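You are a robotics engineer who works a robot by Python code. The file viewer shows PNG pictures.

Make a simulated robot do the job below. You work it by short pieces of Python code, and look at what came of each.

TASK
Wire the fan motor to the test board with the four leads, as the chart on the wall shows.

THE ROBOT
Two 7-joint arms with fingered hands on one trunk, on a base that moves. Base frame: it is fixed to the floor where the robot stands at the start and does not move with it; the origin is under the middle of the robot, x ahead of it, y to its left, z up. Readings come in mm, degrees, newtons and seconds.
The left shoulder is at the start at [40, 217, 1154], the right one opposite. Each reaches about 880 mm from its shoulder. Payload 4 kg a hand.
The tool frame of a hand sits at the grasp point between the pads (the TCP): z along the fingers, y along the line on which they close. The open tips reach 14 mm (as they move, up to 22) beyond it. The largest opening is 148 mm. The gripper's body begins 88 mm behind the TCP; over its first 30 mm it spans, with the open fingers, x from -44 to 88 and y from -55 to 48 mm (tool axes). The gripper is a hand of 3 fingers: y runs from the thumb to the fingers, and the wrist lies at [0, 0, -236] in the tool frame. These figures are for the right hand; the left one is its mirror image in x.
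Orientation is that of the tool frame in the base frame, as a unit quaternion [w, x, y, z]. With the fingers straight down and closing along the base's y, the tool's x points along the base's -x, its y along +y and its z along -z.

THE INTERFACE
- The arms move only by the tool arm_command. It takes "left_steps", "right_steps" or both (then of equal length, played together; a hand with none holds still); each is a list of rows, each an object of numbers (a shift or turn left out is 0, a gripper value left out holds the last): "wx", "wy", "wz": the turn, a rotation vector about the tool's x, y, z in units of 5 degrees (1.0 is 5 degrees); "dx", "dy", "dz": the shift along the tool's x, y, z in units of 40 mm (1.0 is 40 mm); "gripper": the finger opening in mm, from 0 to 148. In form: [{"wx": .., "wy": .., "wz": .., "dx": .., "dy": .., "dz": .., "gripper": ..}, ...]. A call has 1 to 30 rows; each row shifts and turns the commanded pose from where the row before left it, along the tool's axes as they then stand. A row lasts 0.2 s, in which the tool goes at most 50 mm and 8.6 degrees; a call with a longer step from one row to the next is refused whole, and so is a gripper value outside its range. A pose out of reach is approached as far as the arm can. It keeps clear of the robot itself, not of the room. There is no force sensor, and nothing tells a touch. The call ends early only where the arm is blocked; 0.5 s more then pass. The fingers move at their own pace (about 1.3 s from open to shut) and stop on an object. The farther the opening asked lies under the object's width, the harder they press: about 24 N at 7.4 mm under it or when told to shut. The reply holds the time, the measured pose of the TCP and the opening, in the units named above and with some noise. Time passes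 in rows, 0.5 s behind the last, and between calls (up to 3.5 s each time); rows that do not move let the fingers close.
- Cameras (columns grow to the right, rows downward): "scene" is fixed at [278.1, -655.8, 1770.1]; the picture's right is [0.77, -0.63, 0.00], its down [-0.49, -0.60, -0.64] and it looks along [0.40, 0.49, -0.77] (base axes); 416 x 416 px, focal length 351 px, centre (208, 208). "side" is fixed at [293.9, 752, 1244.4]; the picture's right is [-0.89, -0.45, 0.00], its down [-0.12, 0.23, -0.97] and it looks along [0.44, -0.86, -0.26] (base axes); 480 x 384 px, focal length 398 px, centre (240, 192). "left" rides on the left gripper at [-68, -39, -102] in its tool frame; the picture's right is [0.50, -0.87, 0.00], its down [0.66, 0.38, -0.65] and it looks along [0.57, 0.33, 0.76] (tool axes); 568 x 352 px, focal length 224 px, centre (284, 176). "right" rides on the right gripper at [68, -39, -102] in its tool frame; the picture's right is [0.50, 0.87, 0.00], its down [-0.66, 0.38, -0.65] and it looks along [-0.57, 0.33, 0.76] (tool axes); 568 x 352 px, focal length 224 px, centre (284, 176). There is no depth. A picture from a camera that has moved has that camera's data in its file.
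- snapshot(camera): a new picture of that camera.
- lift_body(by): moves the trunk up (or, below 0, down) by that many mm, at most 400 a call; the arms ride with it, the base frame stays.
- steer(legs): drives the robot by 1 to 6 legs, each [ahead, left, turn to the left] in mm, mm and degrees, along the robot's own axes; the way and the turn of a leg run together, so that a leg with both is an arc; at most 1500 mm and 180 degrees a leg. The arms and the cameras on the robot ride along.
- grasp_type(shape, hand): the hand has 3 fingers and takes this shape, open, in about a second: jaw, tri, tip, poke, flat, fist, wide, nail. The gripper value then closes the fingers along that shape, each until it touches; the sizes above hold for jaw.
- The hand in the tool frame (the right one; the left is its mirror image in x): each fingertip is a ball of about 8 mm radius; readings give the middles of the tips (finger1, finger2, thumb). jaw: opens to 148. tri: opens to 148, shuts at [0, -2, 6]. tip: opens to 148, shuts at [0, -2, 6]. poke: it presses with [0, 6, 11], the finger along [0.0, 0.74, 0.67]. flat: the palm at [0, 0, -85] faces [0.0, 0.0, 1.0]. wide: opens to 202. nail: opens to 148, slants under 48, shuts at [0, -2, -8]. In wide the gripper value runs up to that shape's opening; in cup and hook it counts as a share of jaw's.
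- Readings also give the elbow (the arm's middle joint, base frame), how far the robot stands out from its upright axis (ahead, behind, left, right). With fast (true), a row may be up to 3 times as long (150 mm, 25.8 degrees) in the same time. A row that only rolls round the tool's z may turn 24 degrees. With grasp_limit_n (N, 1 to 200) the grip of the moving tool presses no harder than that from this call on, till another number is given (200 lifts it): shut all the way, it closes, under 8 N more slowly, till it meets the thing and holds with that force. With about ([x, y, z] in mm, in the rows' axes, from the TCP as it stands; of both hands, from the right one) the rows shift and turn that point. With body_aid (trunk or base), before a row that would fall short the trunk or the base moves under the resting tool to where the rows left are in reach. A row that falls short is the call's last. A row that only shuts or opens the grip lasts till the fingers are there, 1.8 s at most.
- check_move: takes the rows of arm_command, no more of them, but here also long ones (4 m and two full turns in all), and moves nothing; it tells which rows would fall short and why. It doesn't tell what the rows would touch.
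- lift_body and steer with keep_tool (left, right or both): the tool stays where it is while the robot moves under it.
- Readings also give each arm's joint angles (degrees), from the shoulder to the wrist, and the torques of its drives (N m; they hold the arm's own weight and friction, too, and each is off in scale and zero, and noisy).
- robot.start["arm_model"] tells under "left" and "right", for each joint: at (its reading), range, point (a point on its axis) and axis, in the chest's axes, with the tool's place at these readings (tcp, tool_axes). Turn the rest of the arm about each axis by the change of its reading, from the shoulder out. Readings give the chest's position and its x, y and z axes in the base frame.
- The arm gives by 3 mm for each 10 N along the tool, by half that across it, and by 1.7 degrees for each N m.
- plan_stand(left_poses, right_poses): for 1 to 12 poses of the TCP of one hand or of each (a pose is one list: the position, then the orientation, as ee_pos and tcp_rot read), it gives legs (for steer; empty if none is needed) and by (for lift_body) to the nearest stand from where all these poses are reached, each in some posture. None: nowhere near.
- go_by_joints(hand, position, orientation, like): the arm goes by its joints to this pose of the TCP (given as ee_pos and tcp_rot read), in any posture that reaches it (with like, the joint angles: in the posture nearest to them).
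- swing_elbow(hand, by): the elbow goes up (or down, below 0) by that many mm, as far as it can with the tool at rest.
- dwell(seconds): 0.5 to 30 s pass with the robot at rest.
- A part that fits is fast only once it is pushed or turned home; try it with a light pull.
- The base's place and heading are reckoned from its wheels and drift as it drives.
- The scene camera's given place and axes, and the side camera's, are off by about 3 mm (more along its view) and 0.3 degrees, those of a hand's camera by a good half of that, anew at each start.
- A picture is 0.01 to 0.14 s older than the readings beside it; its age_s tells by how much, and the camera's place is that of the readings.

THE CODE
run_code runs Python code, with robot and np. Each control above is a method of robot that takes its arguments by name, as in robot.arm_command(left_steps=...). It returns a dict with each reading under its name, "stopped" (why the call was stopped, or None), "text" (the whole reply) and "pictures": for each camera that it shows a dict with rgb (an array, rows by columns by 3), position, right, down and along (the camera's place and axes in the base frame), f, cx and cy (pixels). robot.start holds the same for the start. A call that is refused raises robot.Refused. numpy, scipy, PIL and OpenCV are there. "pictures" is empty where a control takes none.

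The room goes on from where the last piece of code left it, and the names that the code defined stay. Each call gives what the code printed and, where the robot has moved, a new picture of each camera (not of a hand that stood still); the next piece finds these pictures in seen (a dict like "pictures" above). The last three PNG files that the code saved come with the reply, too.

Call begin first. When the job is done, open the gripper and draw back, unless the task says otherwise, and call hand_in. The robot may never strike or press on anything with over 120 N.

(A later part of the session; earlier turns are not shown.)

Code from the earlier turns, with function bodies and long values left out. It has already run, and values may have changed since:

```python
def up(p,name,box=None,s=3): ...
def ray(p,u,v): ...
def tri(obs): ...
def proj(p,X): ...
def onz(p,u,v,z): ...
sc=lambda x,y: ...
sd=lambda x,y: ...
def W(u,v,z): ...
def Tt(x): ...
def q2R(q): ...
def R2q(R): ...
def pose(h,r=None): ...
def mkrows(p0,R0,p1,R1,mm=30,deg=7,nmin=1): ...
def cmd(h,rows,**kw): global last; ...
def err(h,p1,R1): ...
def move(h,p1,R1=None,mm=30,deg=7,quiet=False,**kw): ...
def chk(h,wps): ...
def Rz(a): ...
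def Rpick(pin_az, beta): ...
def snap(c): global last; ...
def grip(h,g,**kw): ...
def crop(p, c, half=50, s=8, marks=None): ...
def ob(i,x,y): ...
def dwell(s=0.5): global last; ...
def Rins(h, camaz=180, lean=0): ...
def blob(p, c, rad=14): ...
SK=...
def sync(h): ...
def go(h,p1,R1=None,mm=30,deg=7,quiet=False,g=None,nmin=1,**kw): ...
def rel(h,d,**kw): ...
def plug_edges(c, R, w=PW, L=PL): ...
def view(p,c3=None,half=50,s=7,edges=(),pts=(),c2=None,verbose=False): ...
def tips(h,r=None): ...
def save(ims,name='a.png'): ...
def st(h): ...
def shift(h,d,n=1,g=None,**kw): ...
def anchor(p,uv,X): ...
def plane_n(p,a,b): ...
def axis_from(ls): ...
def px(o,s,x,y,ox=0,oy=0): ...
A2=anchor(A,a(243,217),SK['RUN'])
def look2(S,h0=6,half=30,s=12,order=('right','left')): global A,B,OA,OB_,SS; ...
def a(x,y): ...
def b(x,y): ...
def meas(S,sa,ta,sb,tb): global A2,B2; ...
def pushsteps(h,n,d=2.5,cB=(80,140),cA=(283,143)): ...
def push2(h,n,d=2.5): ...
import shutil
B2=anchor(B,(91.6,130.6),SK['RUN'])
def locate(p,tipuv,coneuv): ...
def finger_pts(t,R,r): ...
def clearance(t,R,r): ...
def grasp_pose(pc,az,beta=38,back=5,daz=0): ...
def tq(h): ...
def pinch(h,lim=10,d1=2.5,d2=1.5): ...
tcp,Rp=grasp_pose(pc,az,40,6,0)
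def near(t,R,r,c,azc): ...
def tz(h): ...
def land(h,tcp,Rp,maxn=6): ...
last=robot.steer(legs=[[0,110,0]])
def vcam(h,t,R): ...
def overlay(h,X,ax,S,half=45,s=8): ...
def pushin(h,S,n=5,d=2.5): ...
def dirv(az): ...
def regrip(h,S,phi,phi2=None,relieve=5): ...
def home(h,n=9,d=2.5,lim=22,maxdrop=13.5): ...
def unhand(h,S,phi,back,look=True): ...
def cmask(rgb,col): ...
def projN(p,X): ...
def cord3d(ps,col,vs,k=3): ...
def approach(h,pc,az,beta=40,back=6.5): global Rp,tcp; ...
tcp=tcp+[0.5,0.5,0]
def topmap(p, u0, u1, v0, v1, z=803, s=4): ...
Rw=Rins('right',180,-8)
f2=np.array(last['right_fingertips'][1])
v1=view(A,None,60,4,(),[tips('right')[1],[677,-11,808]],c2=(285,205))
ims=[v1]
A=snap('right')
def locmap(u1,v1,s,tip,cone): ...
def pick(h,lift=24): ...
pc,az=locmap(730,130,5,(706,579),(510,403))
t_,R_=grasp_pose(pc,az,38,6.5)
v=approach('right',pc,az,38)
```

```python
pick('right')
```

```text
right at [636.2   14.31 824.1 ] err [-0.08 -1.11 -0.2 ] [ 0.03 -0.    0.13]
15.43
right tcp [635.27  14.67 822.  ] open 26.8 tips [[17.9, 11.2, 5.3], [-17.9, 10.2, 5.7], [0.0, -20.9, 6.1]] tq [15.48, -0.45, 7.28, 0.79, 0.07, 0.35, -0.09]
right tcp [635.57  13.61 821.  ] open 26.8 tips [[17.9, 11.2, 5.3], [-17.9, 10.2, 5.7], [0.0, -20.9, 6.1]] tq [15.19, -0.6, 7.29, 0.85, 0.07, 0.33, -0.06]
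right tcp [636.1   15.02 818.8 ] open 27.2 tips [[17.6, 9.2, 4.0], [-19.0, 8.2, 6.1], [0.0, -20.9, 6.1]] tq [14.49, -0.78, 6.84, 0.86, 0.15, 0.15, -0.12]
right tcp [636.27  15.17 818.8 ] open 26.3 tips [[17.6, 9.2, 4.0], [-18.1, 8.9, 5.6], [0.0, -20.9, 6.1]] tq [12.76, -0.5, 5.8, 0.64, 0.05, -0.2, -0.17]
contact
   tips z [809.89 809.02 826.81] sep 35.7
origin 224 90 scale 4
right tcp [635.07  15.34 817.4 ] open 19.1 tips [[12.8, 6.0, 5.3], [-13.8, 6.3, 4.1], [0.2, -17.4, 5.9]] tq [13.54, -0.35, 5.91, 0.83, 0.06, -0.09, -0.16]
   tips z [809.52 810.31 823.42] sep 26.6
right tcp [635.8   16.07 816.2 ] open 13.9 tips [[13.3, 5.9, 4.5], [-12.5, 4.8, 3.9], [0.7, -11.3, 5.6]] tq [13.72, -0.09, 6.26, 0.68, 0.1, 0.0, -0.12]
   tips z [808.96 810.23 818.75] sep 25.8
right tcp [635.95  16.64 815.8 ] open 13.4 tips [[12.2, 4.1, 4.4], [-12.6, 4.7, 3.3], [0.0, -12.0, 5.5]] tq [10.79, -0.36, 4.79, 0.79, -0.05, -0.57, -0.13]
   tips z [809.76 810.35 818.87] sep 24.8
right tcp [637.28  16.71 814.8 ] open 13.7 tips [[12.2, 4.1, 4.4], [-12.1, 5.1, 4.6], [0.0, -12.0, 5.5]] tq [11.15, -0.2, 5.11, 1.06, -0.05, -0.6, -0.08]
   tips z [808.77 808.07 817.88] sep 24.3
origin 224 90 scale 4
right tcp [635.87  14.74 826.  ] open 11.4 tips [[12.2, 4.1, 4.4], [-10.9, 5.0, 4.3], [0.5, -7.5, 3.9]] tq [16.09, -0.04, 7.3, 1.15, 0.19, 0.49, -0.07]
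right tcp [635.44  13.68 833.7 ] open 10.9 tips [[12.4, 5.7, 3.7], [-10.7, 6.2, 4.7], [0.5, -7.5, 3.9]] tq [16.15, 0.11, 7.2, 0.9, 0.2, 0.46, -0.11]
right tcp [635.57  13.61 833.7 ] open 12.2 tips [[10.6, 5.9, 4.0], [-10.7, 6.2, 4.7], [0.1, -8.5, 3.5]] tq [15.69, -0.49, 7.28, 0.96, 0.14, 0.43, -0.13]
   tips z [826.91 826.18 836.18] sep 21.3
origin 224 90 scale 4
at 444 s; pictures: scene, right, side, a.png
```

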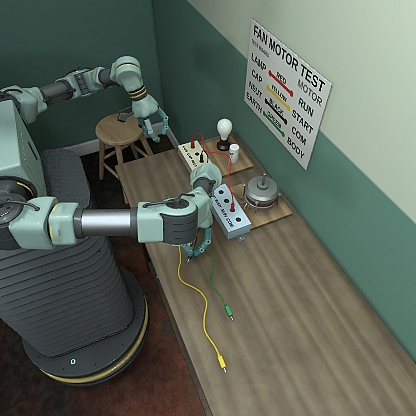

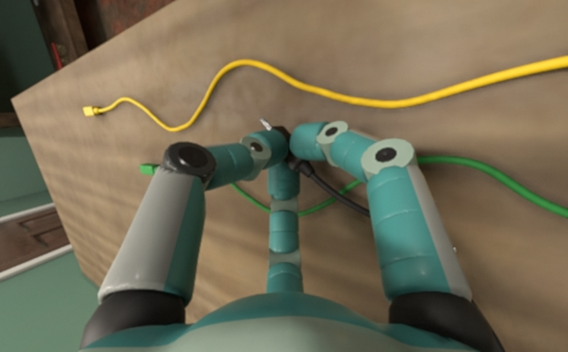

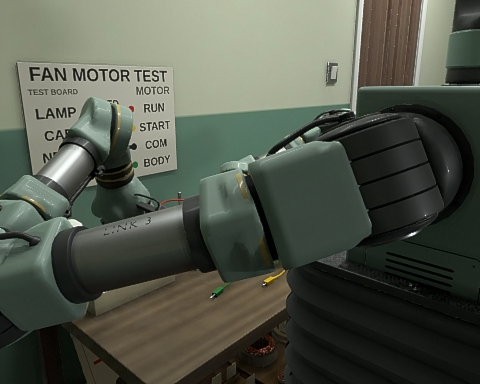

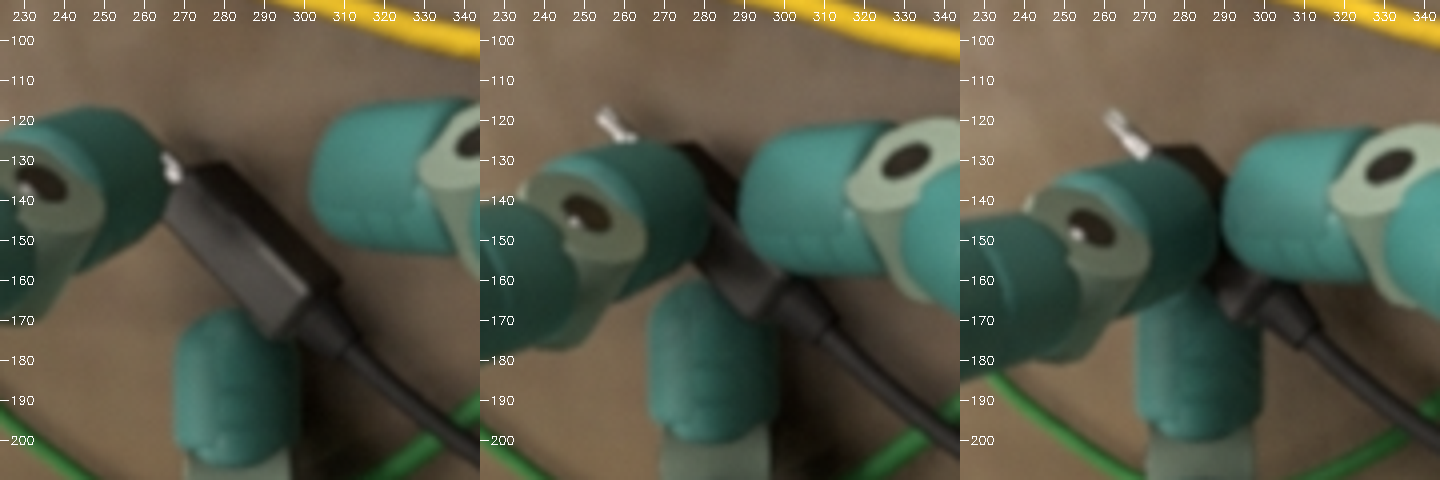

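```python
ims=[]
for i in range(3):
    dwell(2);st('right');ims.append(view(snap('right'),None,40,6,(),(),c2=(284,150)))
save(ims)
```

```text
right tcp [635.57  13.61 833.7 ] open 12.5 tips [[10.6, 5.9, 4.0], [-10.7, 6.2, 4.7], [0.1, -8.5, 3.5]] tq [15.82, -0.25, 7.16, 0.79, 0.13, 0.42, -0.11]
origin 244 110 scale 6
right tcp [635.57  13.61 833.7 ] open 11.5 tips [[10.6, 5.9, 4.0], [-10.7, 6.2, 4.7], [0.1, -8.5, 3.5]] tq [15.78, -0.32, 7.26, 0.67, 0.13, 0.41, -0.1]
origin 244 110 scale 6
right tcp [635.57  13.61 833.7 ] open 11.5 tips [[10.6, 5.9, 4.0], [-10.7, 6.2, 4.7], [0.1, -8.5, 3.5]] tq [15.73, -0.1, 7.39, 0.78, 0.15, 0.41, -0.1]
origin 244 110 scale 6
at 450 s; pictures: scene, side, a.png
```

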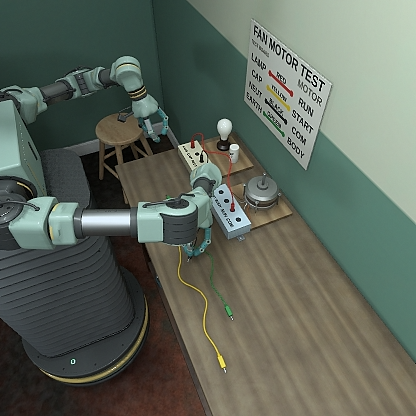

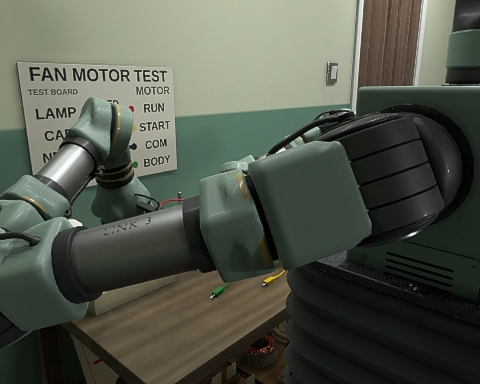

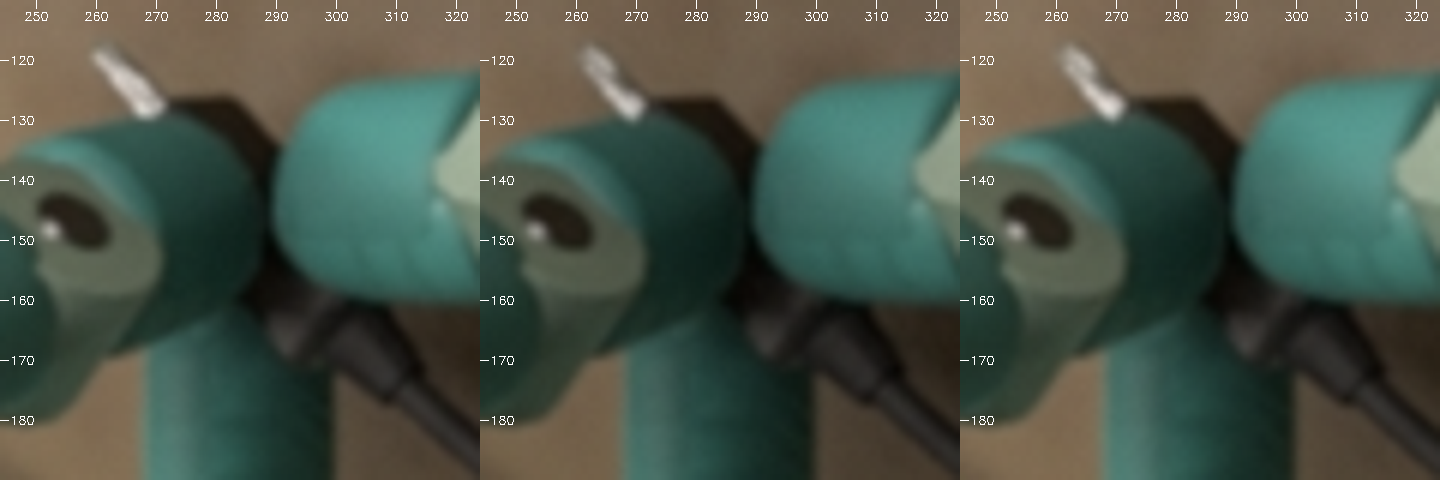

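```python
S=SK['COM'];Rh=Rpick(-120,-46);tipT=np.array([0,-18,35.])
chk('right',[([660,10,885],Rpick(-130,18)),([730,10,915],Rpick(-125,-18)),(S+[-15,-10,32]-Rh@tipT,Rh),(S-Rh@tipT,Rh)])
move('right',[660,10,885],Rpick(-130,18),mm=8,deg=4);st('right')
move('right',[730,10,915],Rpick(-125,-18),mm=8,deg=4);st('right')
move('right',S+[-15,-10,32]-Rh@tipT,Rh,mm=8,deg=4);st('right')
move('right',S+[0,0,20]-Rh@tipT,Rh,mm=6,deg=4);st('right')
move('left',[620,330,970],Rins('left',150))
dwell();A=snap('right');B=snap('left');up(np.vstack([A['rgb'],B['rgb']]),'a.png',None,2)
```

```text
every row is in reach
right fingertips at the last pose, as now bent (base frame): [[794.0, -164.0, 883.0], [809.0, -180.0, 883.0], [795.0, -179.0, 873.0]]
right at [659.43  10.57 887.8 ] err [ 0.57 -0.57 -2.8 ] [ 0.12 -0.27 -0.46]
right tcp [659.43  10.57 887.8 ] open 11.5 tips [[10.6, 5.9, 4.0], [-10.7, 6.2, 4.7], [0.1, -8.5, 3.5]] tq [14.85, -0.15, 8.38, 0.75, 0.16, 0.24, -0.16]
right at [729.36   7.95 913.8 ] err [0.64 2.05 1.2 ] [-0.22  0.06  0.35]
right tcp [729.36   7.95 913.8 ] open 11.5 tips [[10.6, 5.9, 4.0], [-10.7, 6.2, 4.7], [0.1, -8.5, 3.5]] tq [12.9, 0.89, 9.22, 1.53, 0.15, -0.16, -0.12]
right at [800.73  39.86 912.2 ] err [-0.97 -0.93  0.06] [0.07 0.12 0.11]
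right tcp [800.73  39.86 912.2 ] open 11.5 tips [[10.6, 5.9, 4.0], [-10.7, 6.2, 4.7], [0.1, -8.5, 3.5]] tq [12.93, 3.52, 9.23, 2.82, 0.28, -0.31, -0.04]
right at [814.6  48.1 899.8] err [0.16 0.83 0.46] [0.07 0.12 0.11]
right tcp [814.6  48.1 899.8] open 11.5 tips [[10.6, 5.9, 4.0], [-10.7, 6.2, 4.7], [0.1, -8.5, 3.5]] tq [13.46, 2.6, 8.5, 2.85, 0.29, -0.28, -0.01]
left at [619.4  330.85 970.2 ] err [ 0.6  -0.85 -0.2 ] [-0.13  0.1  -0.26]
at 461 s; pictures: scene, right, left, side, a.png
```

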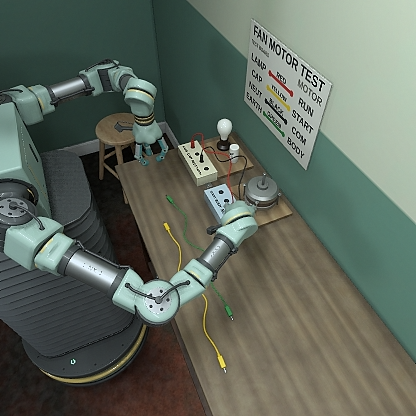

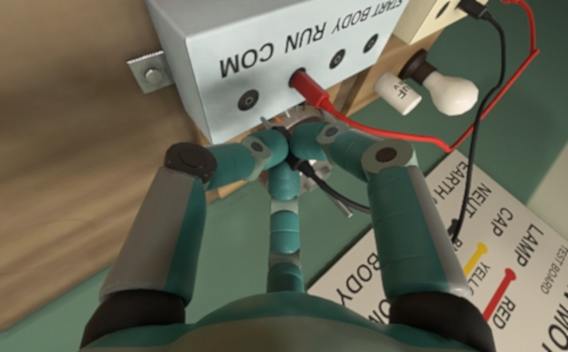

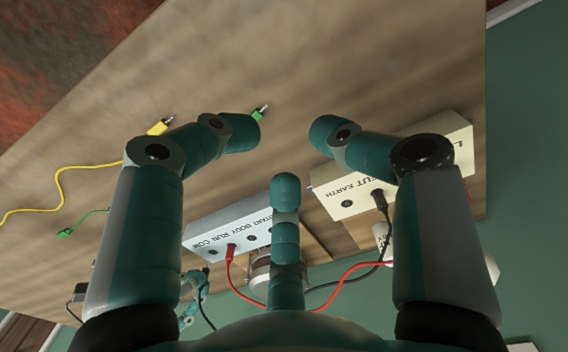

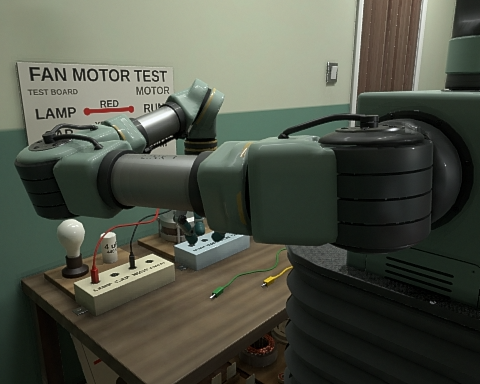

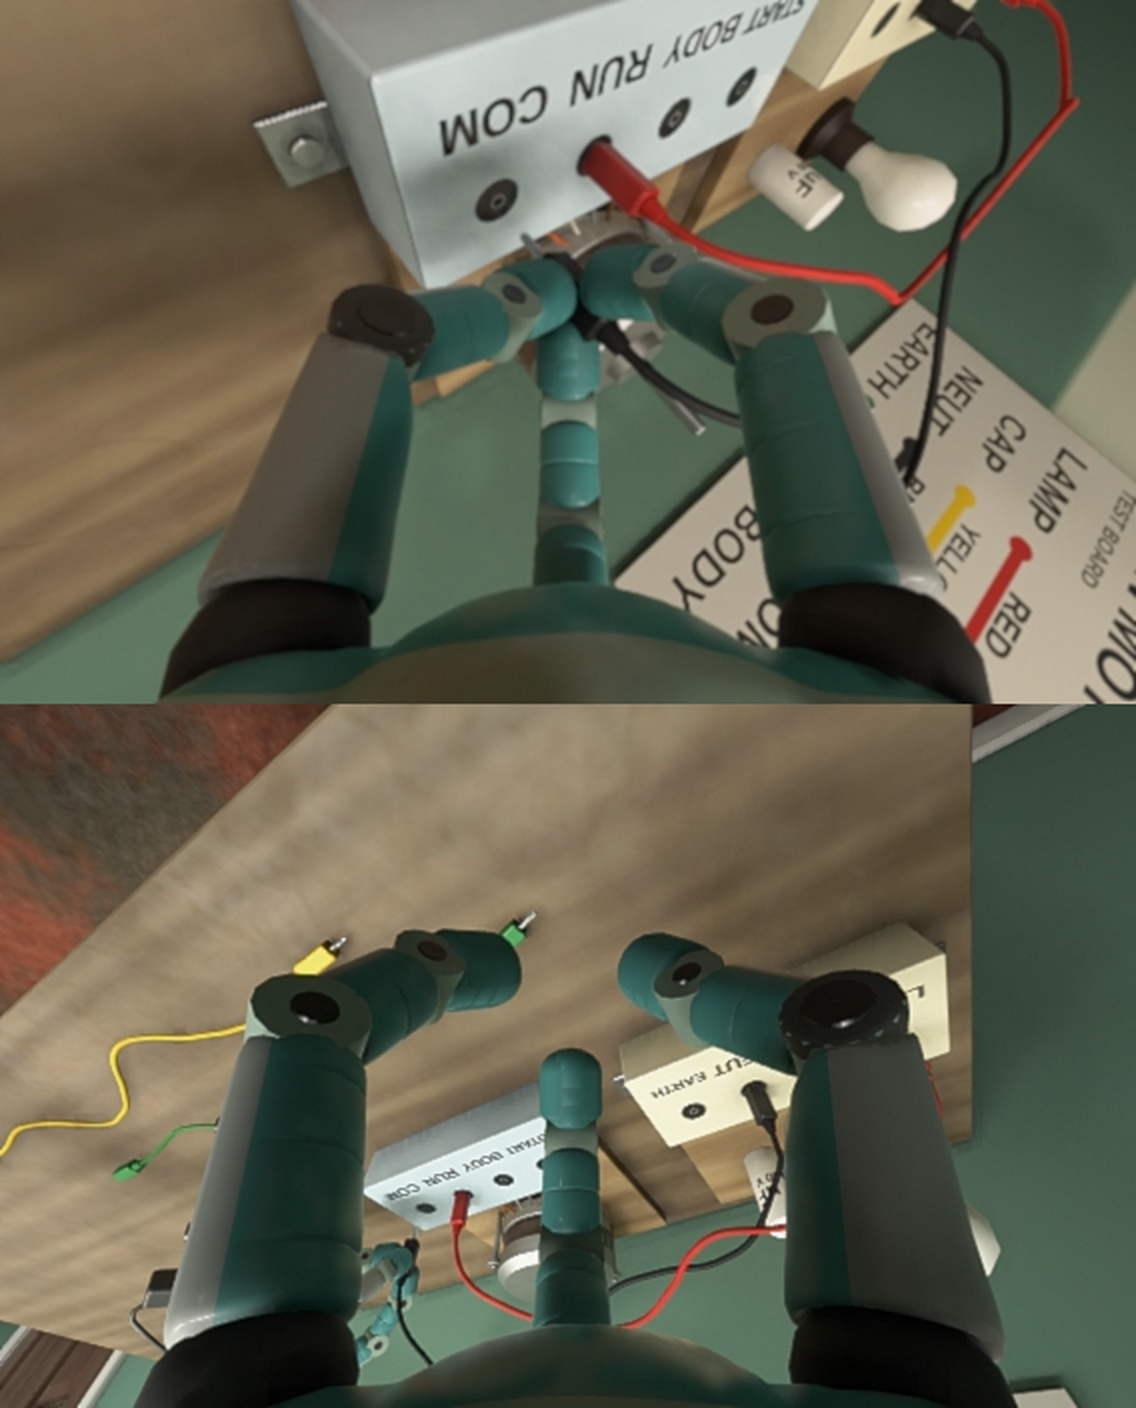

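```python
to=np.array([695,172,885.]);Ro=Rins('left',64)
print(proj(vcam('left',to,Ro),S),proj(vcam('left',to,Ro),S+[0,0,50]),vcam('left',to,Ro)['position'],vcam('right',*pose('right'))['position'])
chk('left',[([660,230,930],Ro),(to,Ro)])
move('left',[660,230,930],Ro,deg=8);move('left',to,Ro,mm=15)
move('right',S+[0,0,12]-Rh@tipT,Rh,mm=6)
look2(S,20,45,8,('right','left'))
```

```text
[475.39 174.89] [522.92 222.73] [729.1  242.05 987.5 ] [706.61  -7.03 941.36]
every row is in reach
left fingertips at the last pose, as now bent (base frame): [[707.0, -3.0, 882.0], [700.0, -44.0, 882.0], [738.0, -31.0, 881.0]]
left at [658.99 229.43 931.4 ] err [ 1.01  0.57 -1.4 ] [ 0.38 -0.26  0.18]
left at [694.87 172.51 883.1 ] err [ 0.13 -0.51  1.9 ] [-0.12  0.23  0.18]
right at [814.28  50.29 893.9 ] err [ 0.48 -1.37 -1.64] [-0.28 -0.11 -0.16]
origin 219 82 scale 8
origin 448 147 scale 8
at 468 s; pictures: scene, right, left, side, a.png
```

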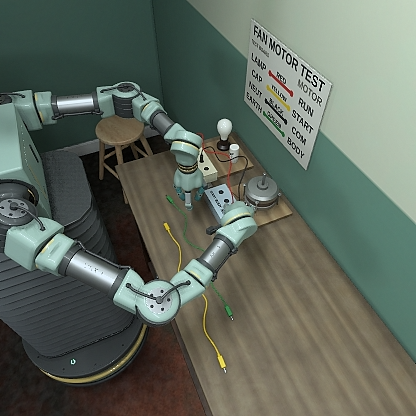

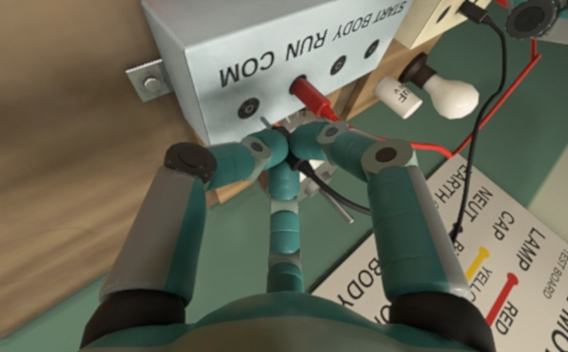

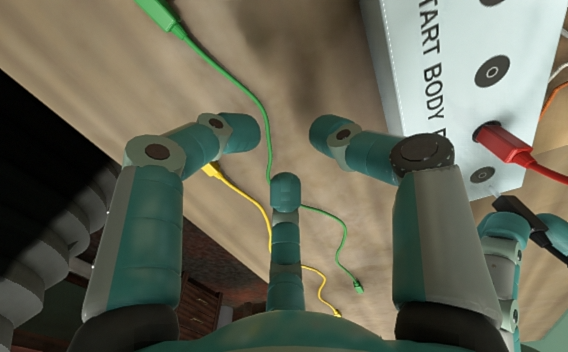

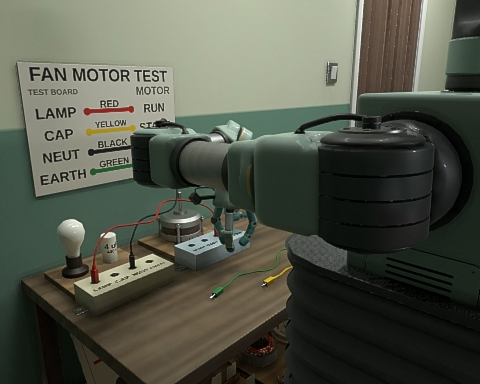

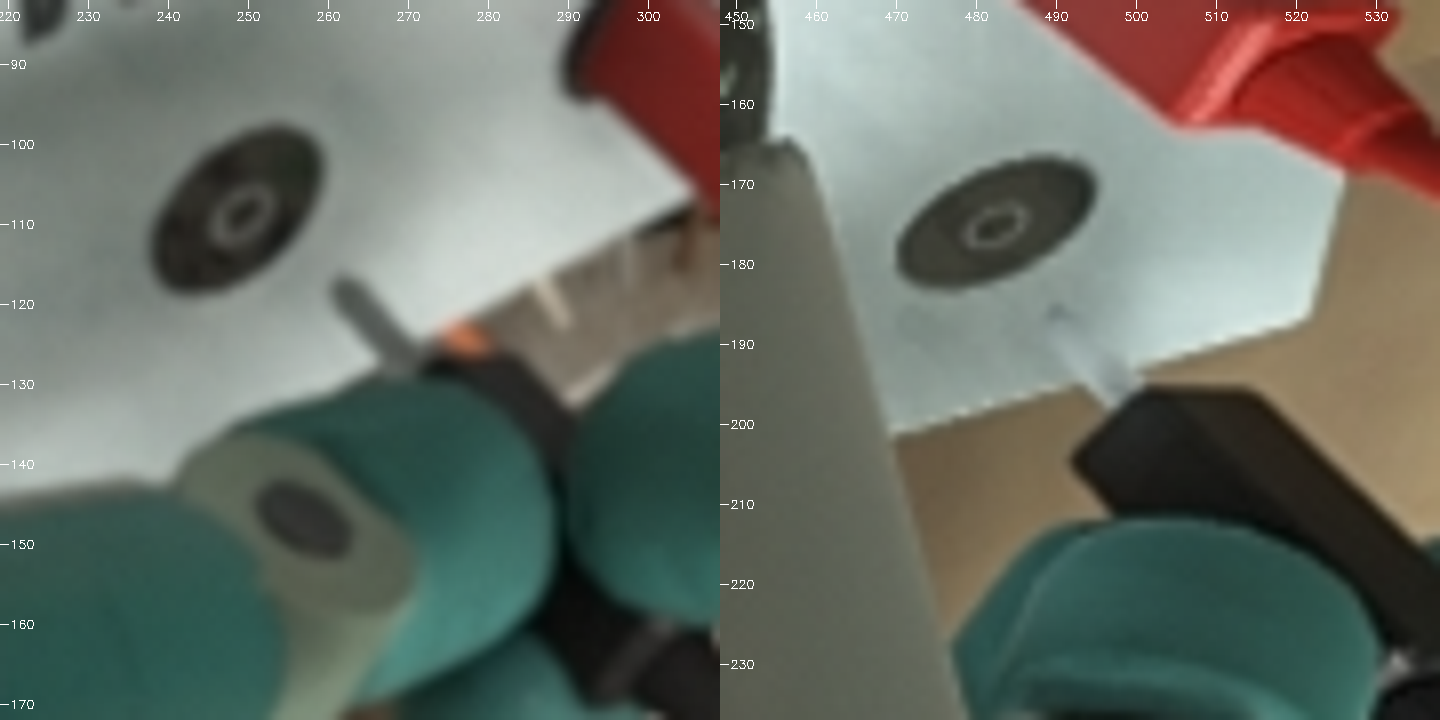

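```python
d=meas(S,(243,215),(337,280),(996,225),(1050,316))
print(A2['position']-A['position'],B2['position']-B['position'])
ax,e=axis_from([(A,a(337,280),(312,173)),(B,b(1262,398),b(1438,560)),(B,b(1050,316),b(1125,400))]);print(ax,e)
overlay('right',S+d,ax,S)
```

```text
tip-socket [-3.14  0.49 12.67] [0.3, 0.3]
[-0.37 -1.28 -1.35] [-3.67 -0.42 -1.93]
[ 0.02  0.02 -1.  ] [ 0.   -0.03  0.03]
tool frame tip [  1.92 -18.59  34.2 ] [-0.02 -0.7   0.71]
origin 245 104 scale 8
origin 473 172 scale 8
at 468 s; pictures: a.png
```

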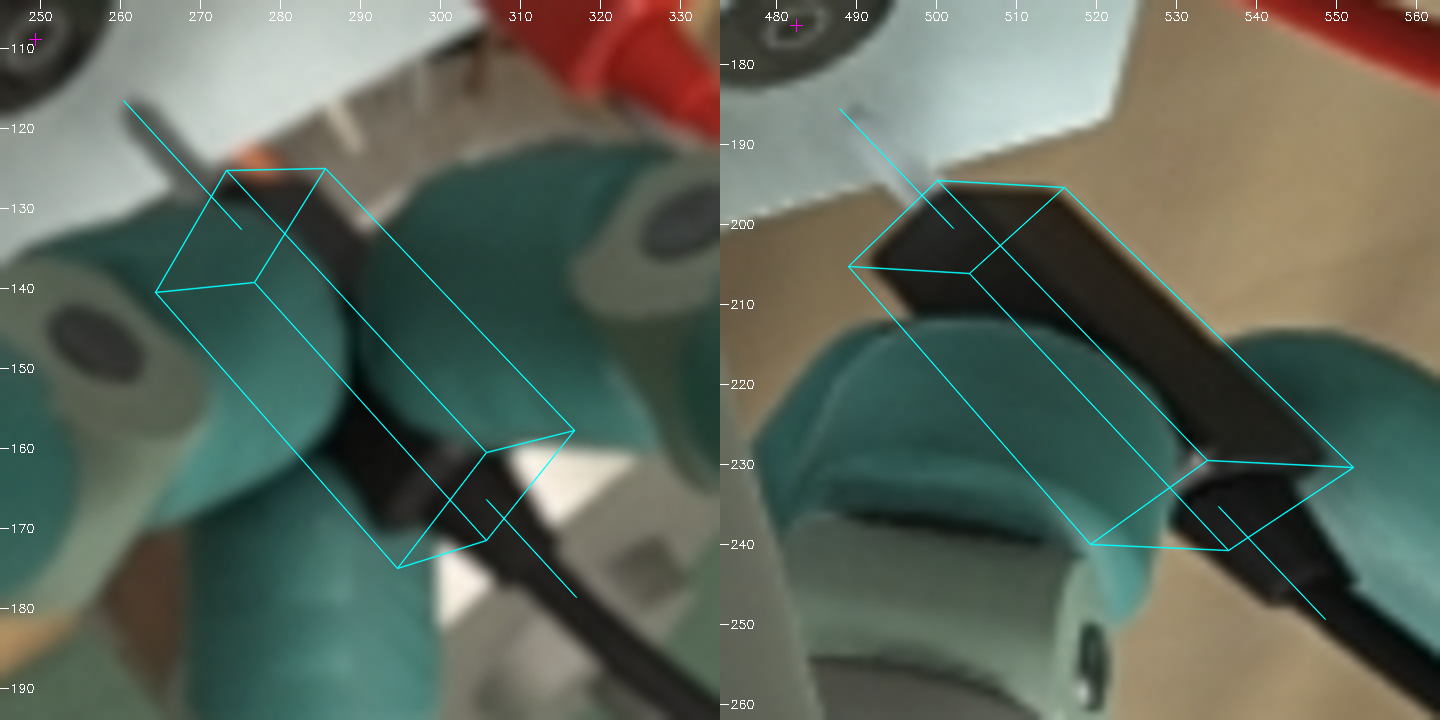

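```python
shift('right',[-d[0],-d[1],-d[2]+4.5],4)
look2(S,6,30,12,('right','left'))
```

```text
right tcp [816.48  50.61 883.8 ] open 11.5 tips [[10.6, 5.9, 4.0], [-10.7, 6.2, 4.7], [0.1, -8.5, 3.5]] tq [13.6, 2.61, 8.63, 2.88, 0.36, -0.28, -0.03]
origin 229 91 scale 12
origin 451 150 scale 12
at 470 s; pictures: scene, right, side, a.png
```

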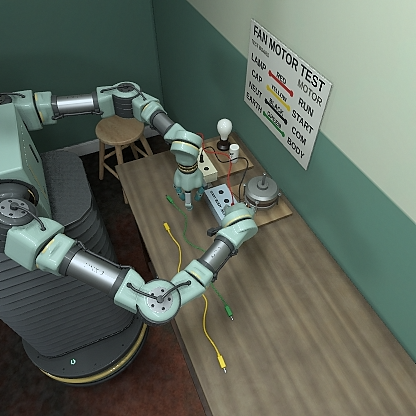

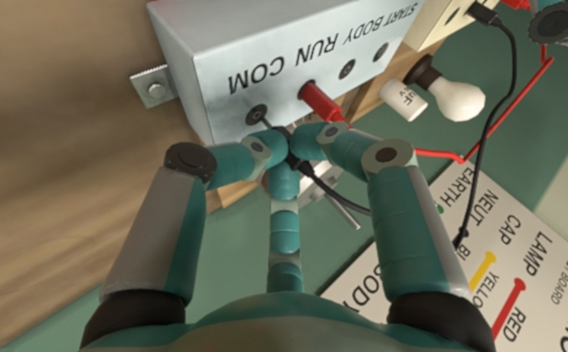

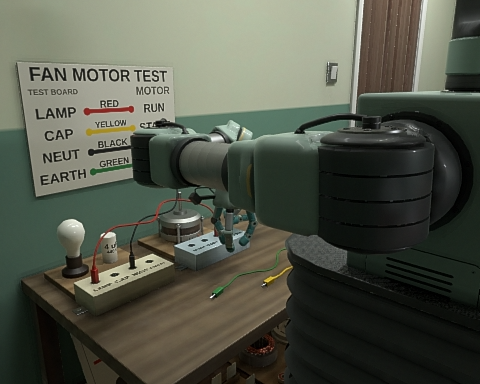

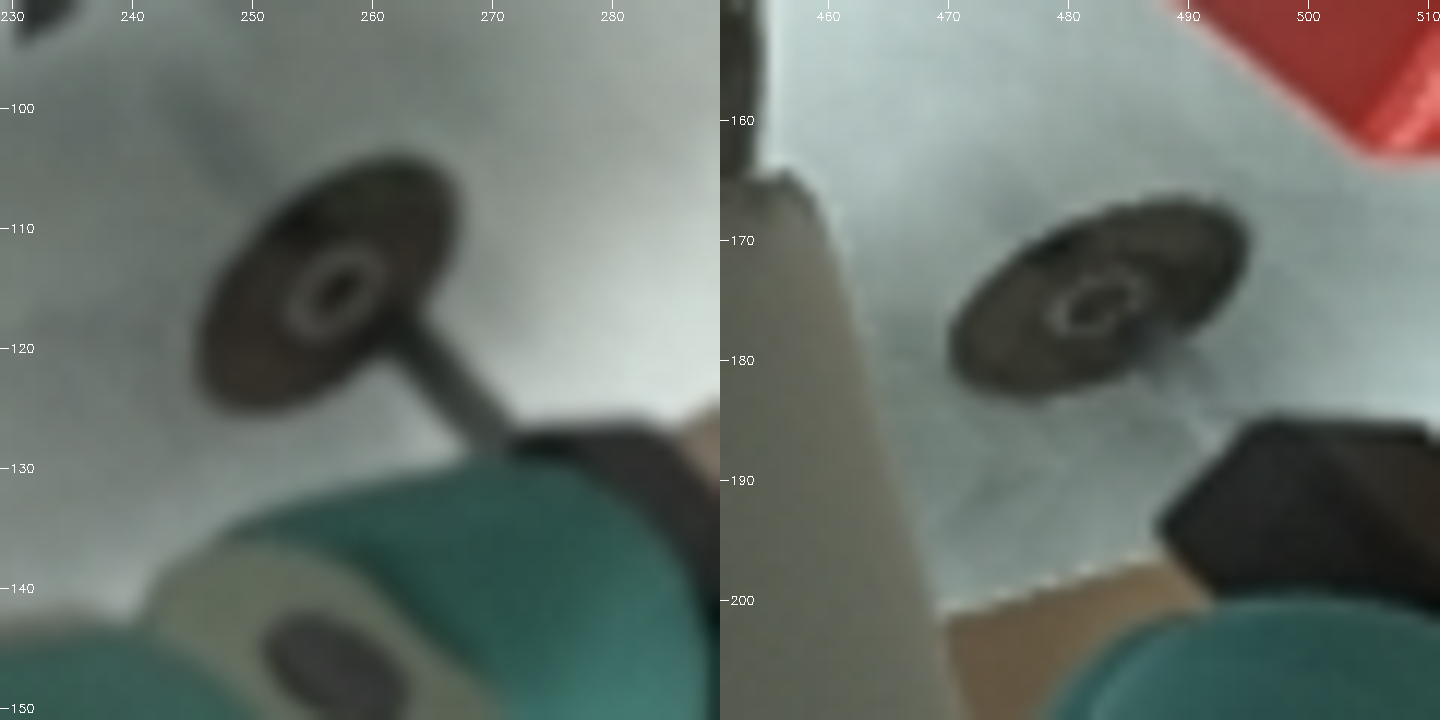

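```python
d=meas(S,(335,290),(385,312),(1097,303),(1129,318))
shift('right',[-d[0],-d[1],-1],1)
shift('right',[0,0,-d[2]-1.5],3)
look2(S,6,30,12,('right','left'))
```

```text
tip-socket [-0.01  1.3   2.88] [0.1, 0.1]
right tcp [817.83  48.81 884.1 ] open 11.5 tips [[10.6, 5.9, 4.0], [-10.7, 6.2, 4.7], [0.1, -8.5, 3.5]] tq [14.22, 2.55, 8.71, 2.6, 0.5, -0.13, -0.13]
right tcp [817.76  48.69 879.3 ] open 11.5 tips [[10.6, 5.9, 4.0], [-10.7, 6.2, 4.7], [0.1, -8.5, 3.5]] tq [13.4, 3.04, 8.82, 2.72, 0.43, -0.24, -0.09]
origin 237 95 scale 12
origin 451 150 scale 12
at 472 s; pictures: scene, right, side, a.png
```

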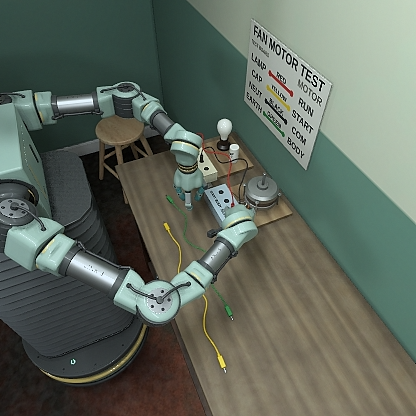

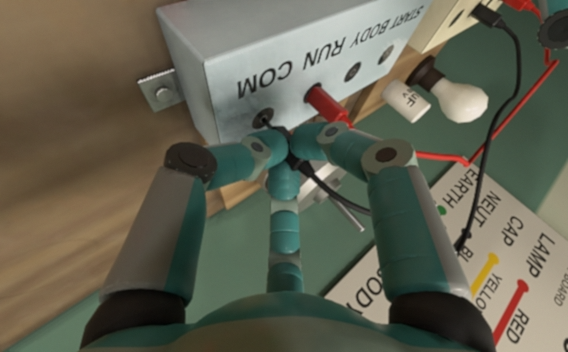

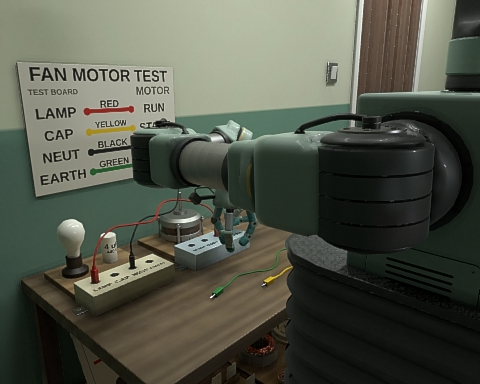

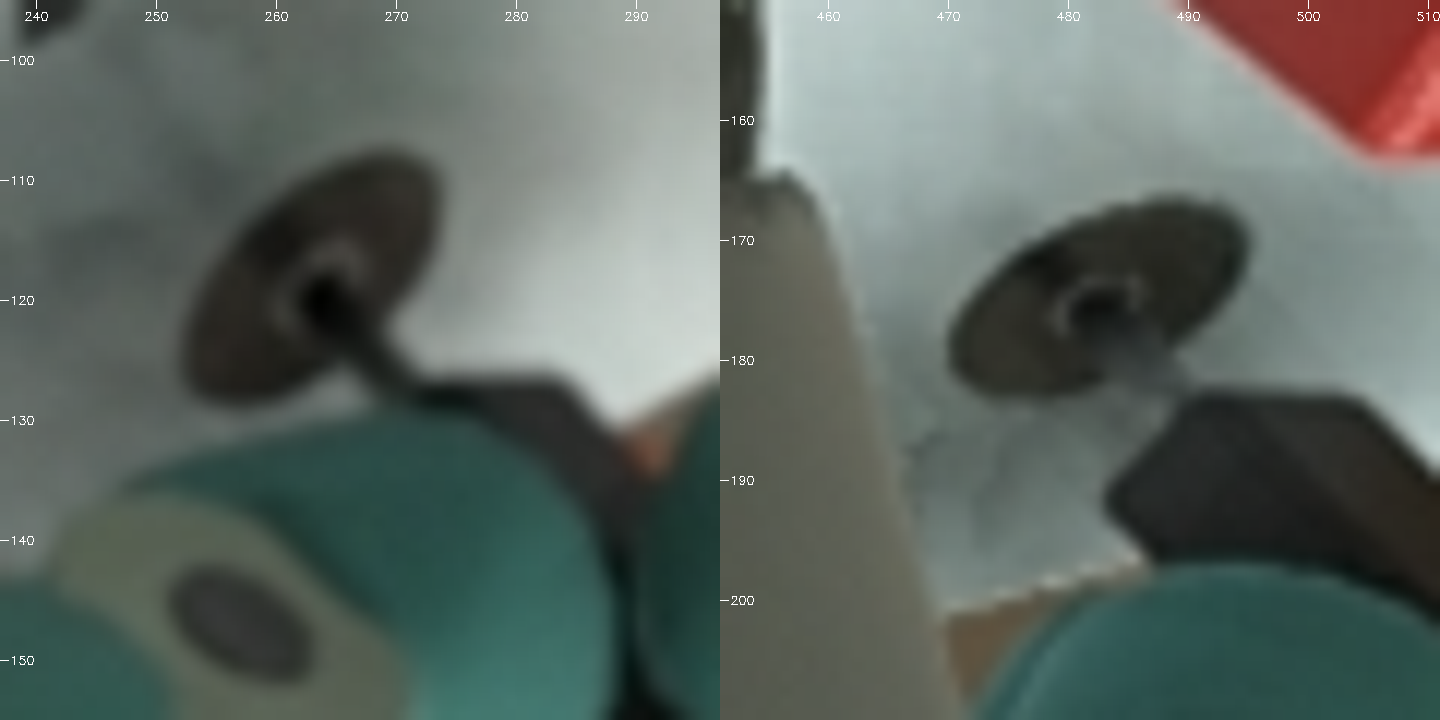

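```python
pushin('right',S,5);shutil.copy('a.png','c.png')
chk('right',[(S+[0,0,44]+dirv(-120)*4,Rpick(-120,-24)),(S+[0,0,33]+dirv(-120)*2,Rpick(-120,0)),(S+[0,0,8]+dirv(-120)*2,Rpick(-120,0))])
```

```text
right tcp [817.73  48.79 878.3 ] open 11.4 tips [[10.6, 5.9, 4.0], [-10.7, 6.2, 4.7], [0.4, -7.6, 4.3]] tq [12.92, 2.55, 7.93, 2.45, 0.19, -0.11, -0.08]
right tcp [815.71  49.66 876.8 ] open 11.4 tips [[10.6, 5.9, 4.0], [-10.7, 6.2, 4.7], [0.4, -7.6, 4.3]] tq [11.6, 2.49, 6.97, 2.39, 0.1, -0.04, -0.13]
origin 244 105 scale 6
origin 451 150 scale 6
right tcp [817.28  50.01 873.1 ] open 11.4 tips [[10.6, 5.9, 4.0], [-10.7, 6.2, 4.7], [0.4, -7.6, 4.3]] tq [11.95, 2.54, 6.84, 2.65, 0.09, 0.01, -0.03]
right tcp [815.96  47.34 872.9 ] open 11.5 tips [[11.2, 7.5, 3.8], [-10.7, 6.2, 4.7], [0.4, -7.6, 4.3]] tq [10.62, 2.54, 5.83, 1.96, -0.14, 0.22, -0.11]
origin 244 105 scale 6
origin 451 150 scale 6
right tcp [817.51  49.56 870.4 ] open 12.1 tips [[11.2, 7.5, 3.8], [-10.7, 6.9, 4.1], [0.4, -7.6, 4.3]] tq [9.75, 2.52, 5.07, 1.74, -0.32, 0.39, -0.11]
origin 244 105 scale 6
origin 451 150 scale 6
every row is in reach
right fingertips at the last pose, as now bent (base frame): [[801.0, -157.0, 843.0], [816.0, -173.0, 843.0], [798.0, -175.0, 843.0]]
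at 476 s; pictures: scene, right, side, a.png, c.png
```

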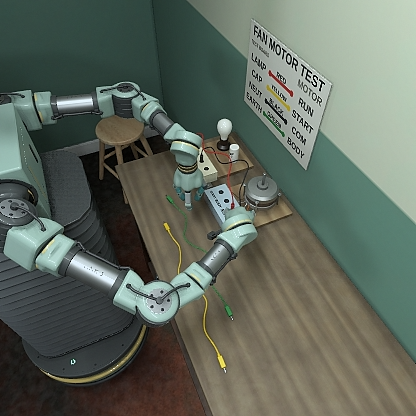

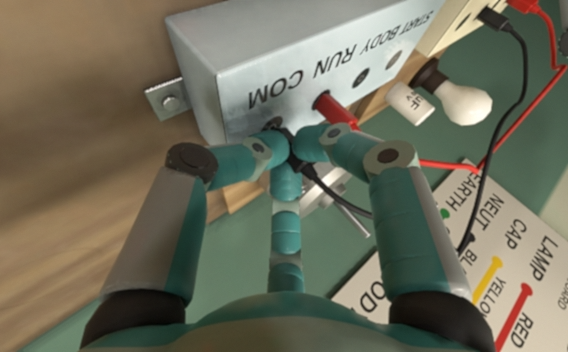

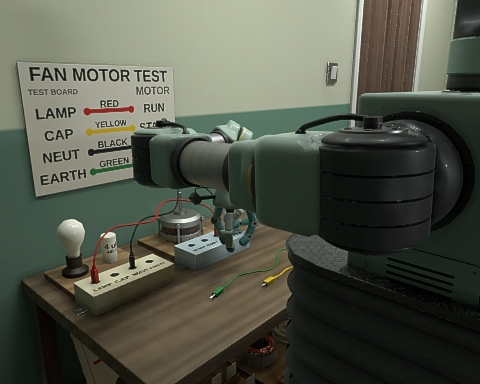

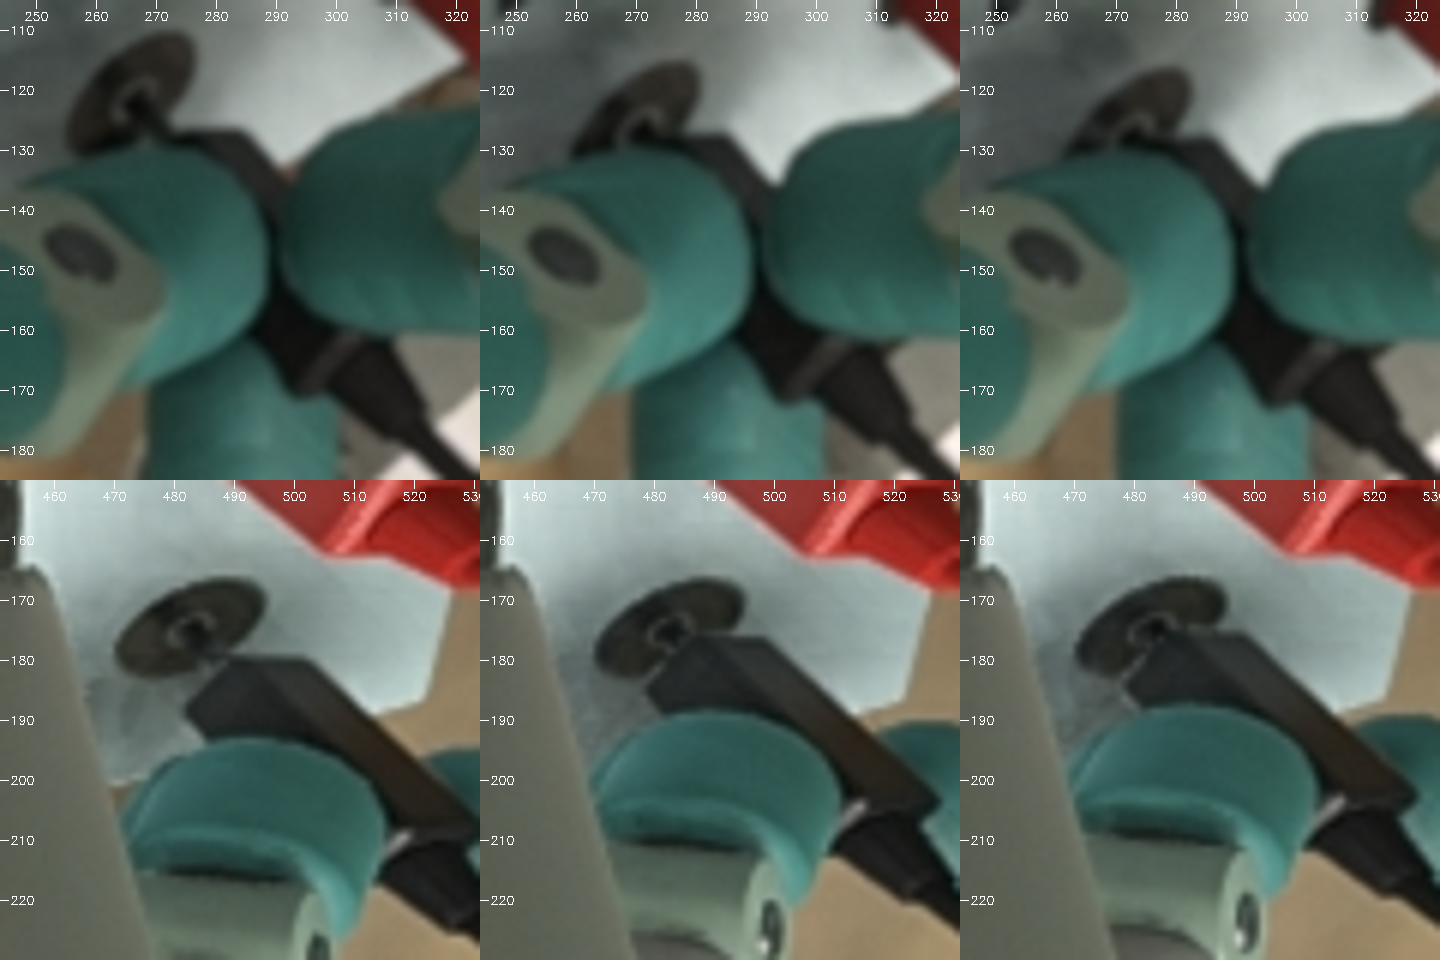

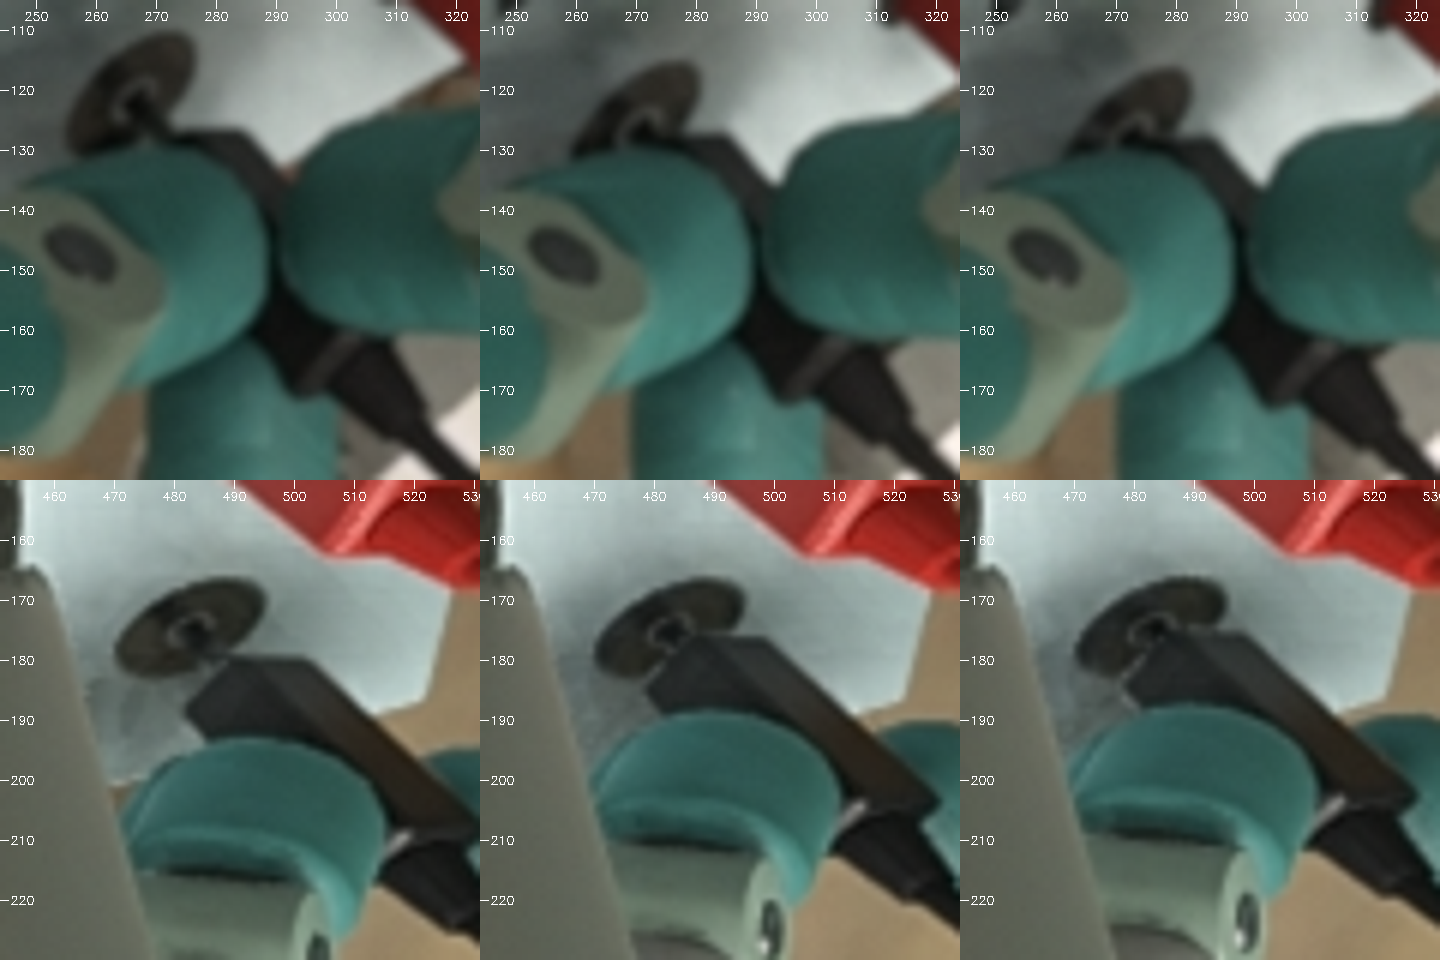

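```python
shift('right',[0,0,-1.5],1)
move('left',[665,215,900],Ro,mm=15)
regrip('right',S,-120)
```

```text
right tcp [817.58  49.68 870.3 ] open 12.2 tips [[11.2, 7.5, 3.8], [-10.7, 6.9, 4.1], [0.4, -7.6, 4.3]] tq [9.05, 2.59, 4.57, 2.23, -0.55, 0.3, -0.02]
left at [664.83 214.87 901.  ] err [ 0.17  0.13 -1.  ] [ 0.12 -0.23  0.02]
right tcp [816.38  49.86 870.3 ] open 12.3 tips [[10.2, 7.0, 3.8], [-10.7, 6.9, 4.1], [0.4, -7.6, 4.3]] tq [13.04, 3.64, 7.09, 2.77, 0.05, 0.08, -0.04]
right open 14.7 [[12.6, 8.0, 4.3], [-12.9, 8.6, 5.3], [-0.2, -8.0, 3.9]]
right tcp [814.49  46.3  879.5 ] open 14.9 tips [[12.6, 6.4, 4.0], [-13.3, 7.5, 4.8], [-0.1, -8.8, 4.0]] tq [14.05, 3.26, 8.79, 2.64, 0.53, -0.13, -0.1]
right open 30.1 [[20.0, 11.7, 5.5], [-19.7, 11.9, 6.1], [0.7, -23.2, 6.0]]
right at [819.23  56.6  886.8 ] err [-0.13 -0.17  0.2 ] [ 0.23 -0.41  0.01]
right at [821.73  60.23 881.6 ] err [-1.63 -2.06 -0.6 ] [-0.21  0.14 -0.1 ]
right at [821.64  55.84 875.5 ] err [-1.54  2.33  0.5 ] [ 0.01  0.11 -0.1 ]
origin 239 100 scale 8
at 485 s; pictures: scene, right, left, side, b.png, a.png
```

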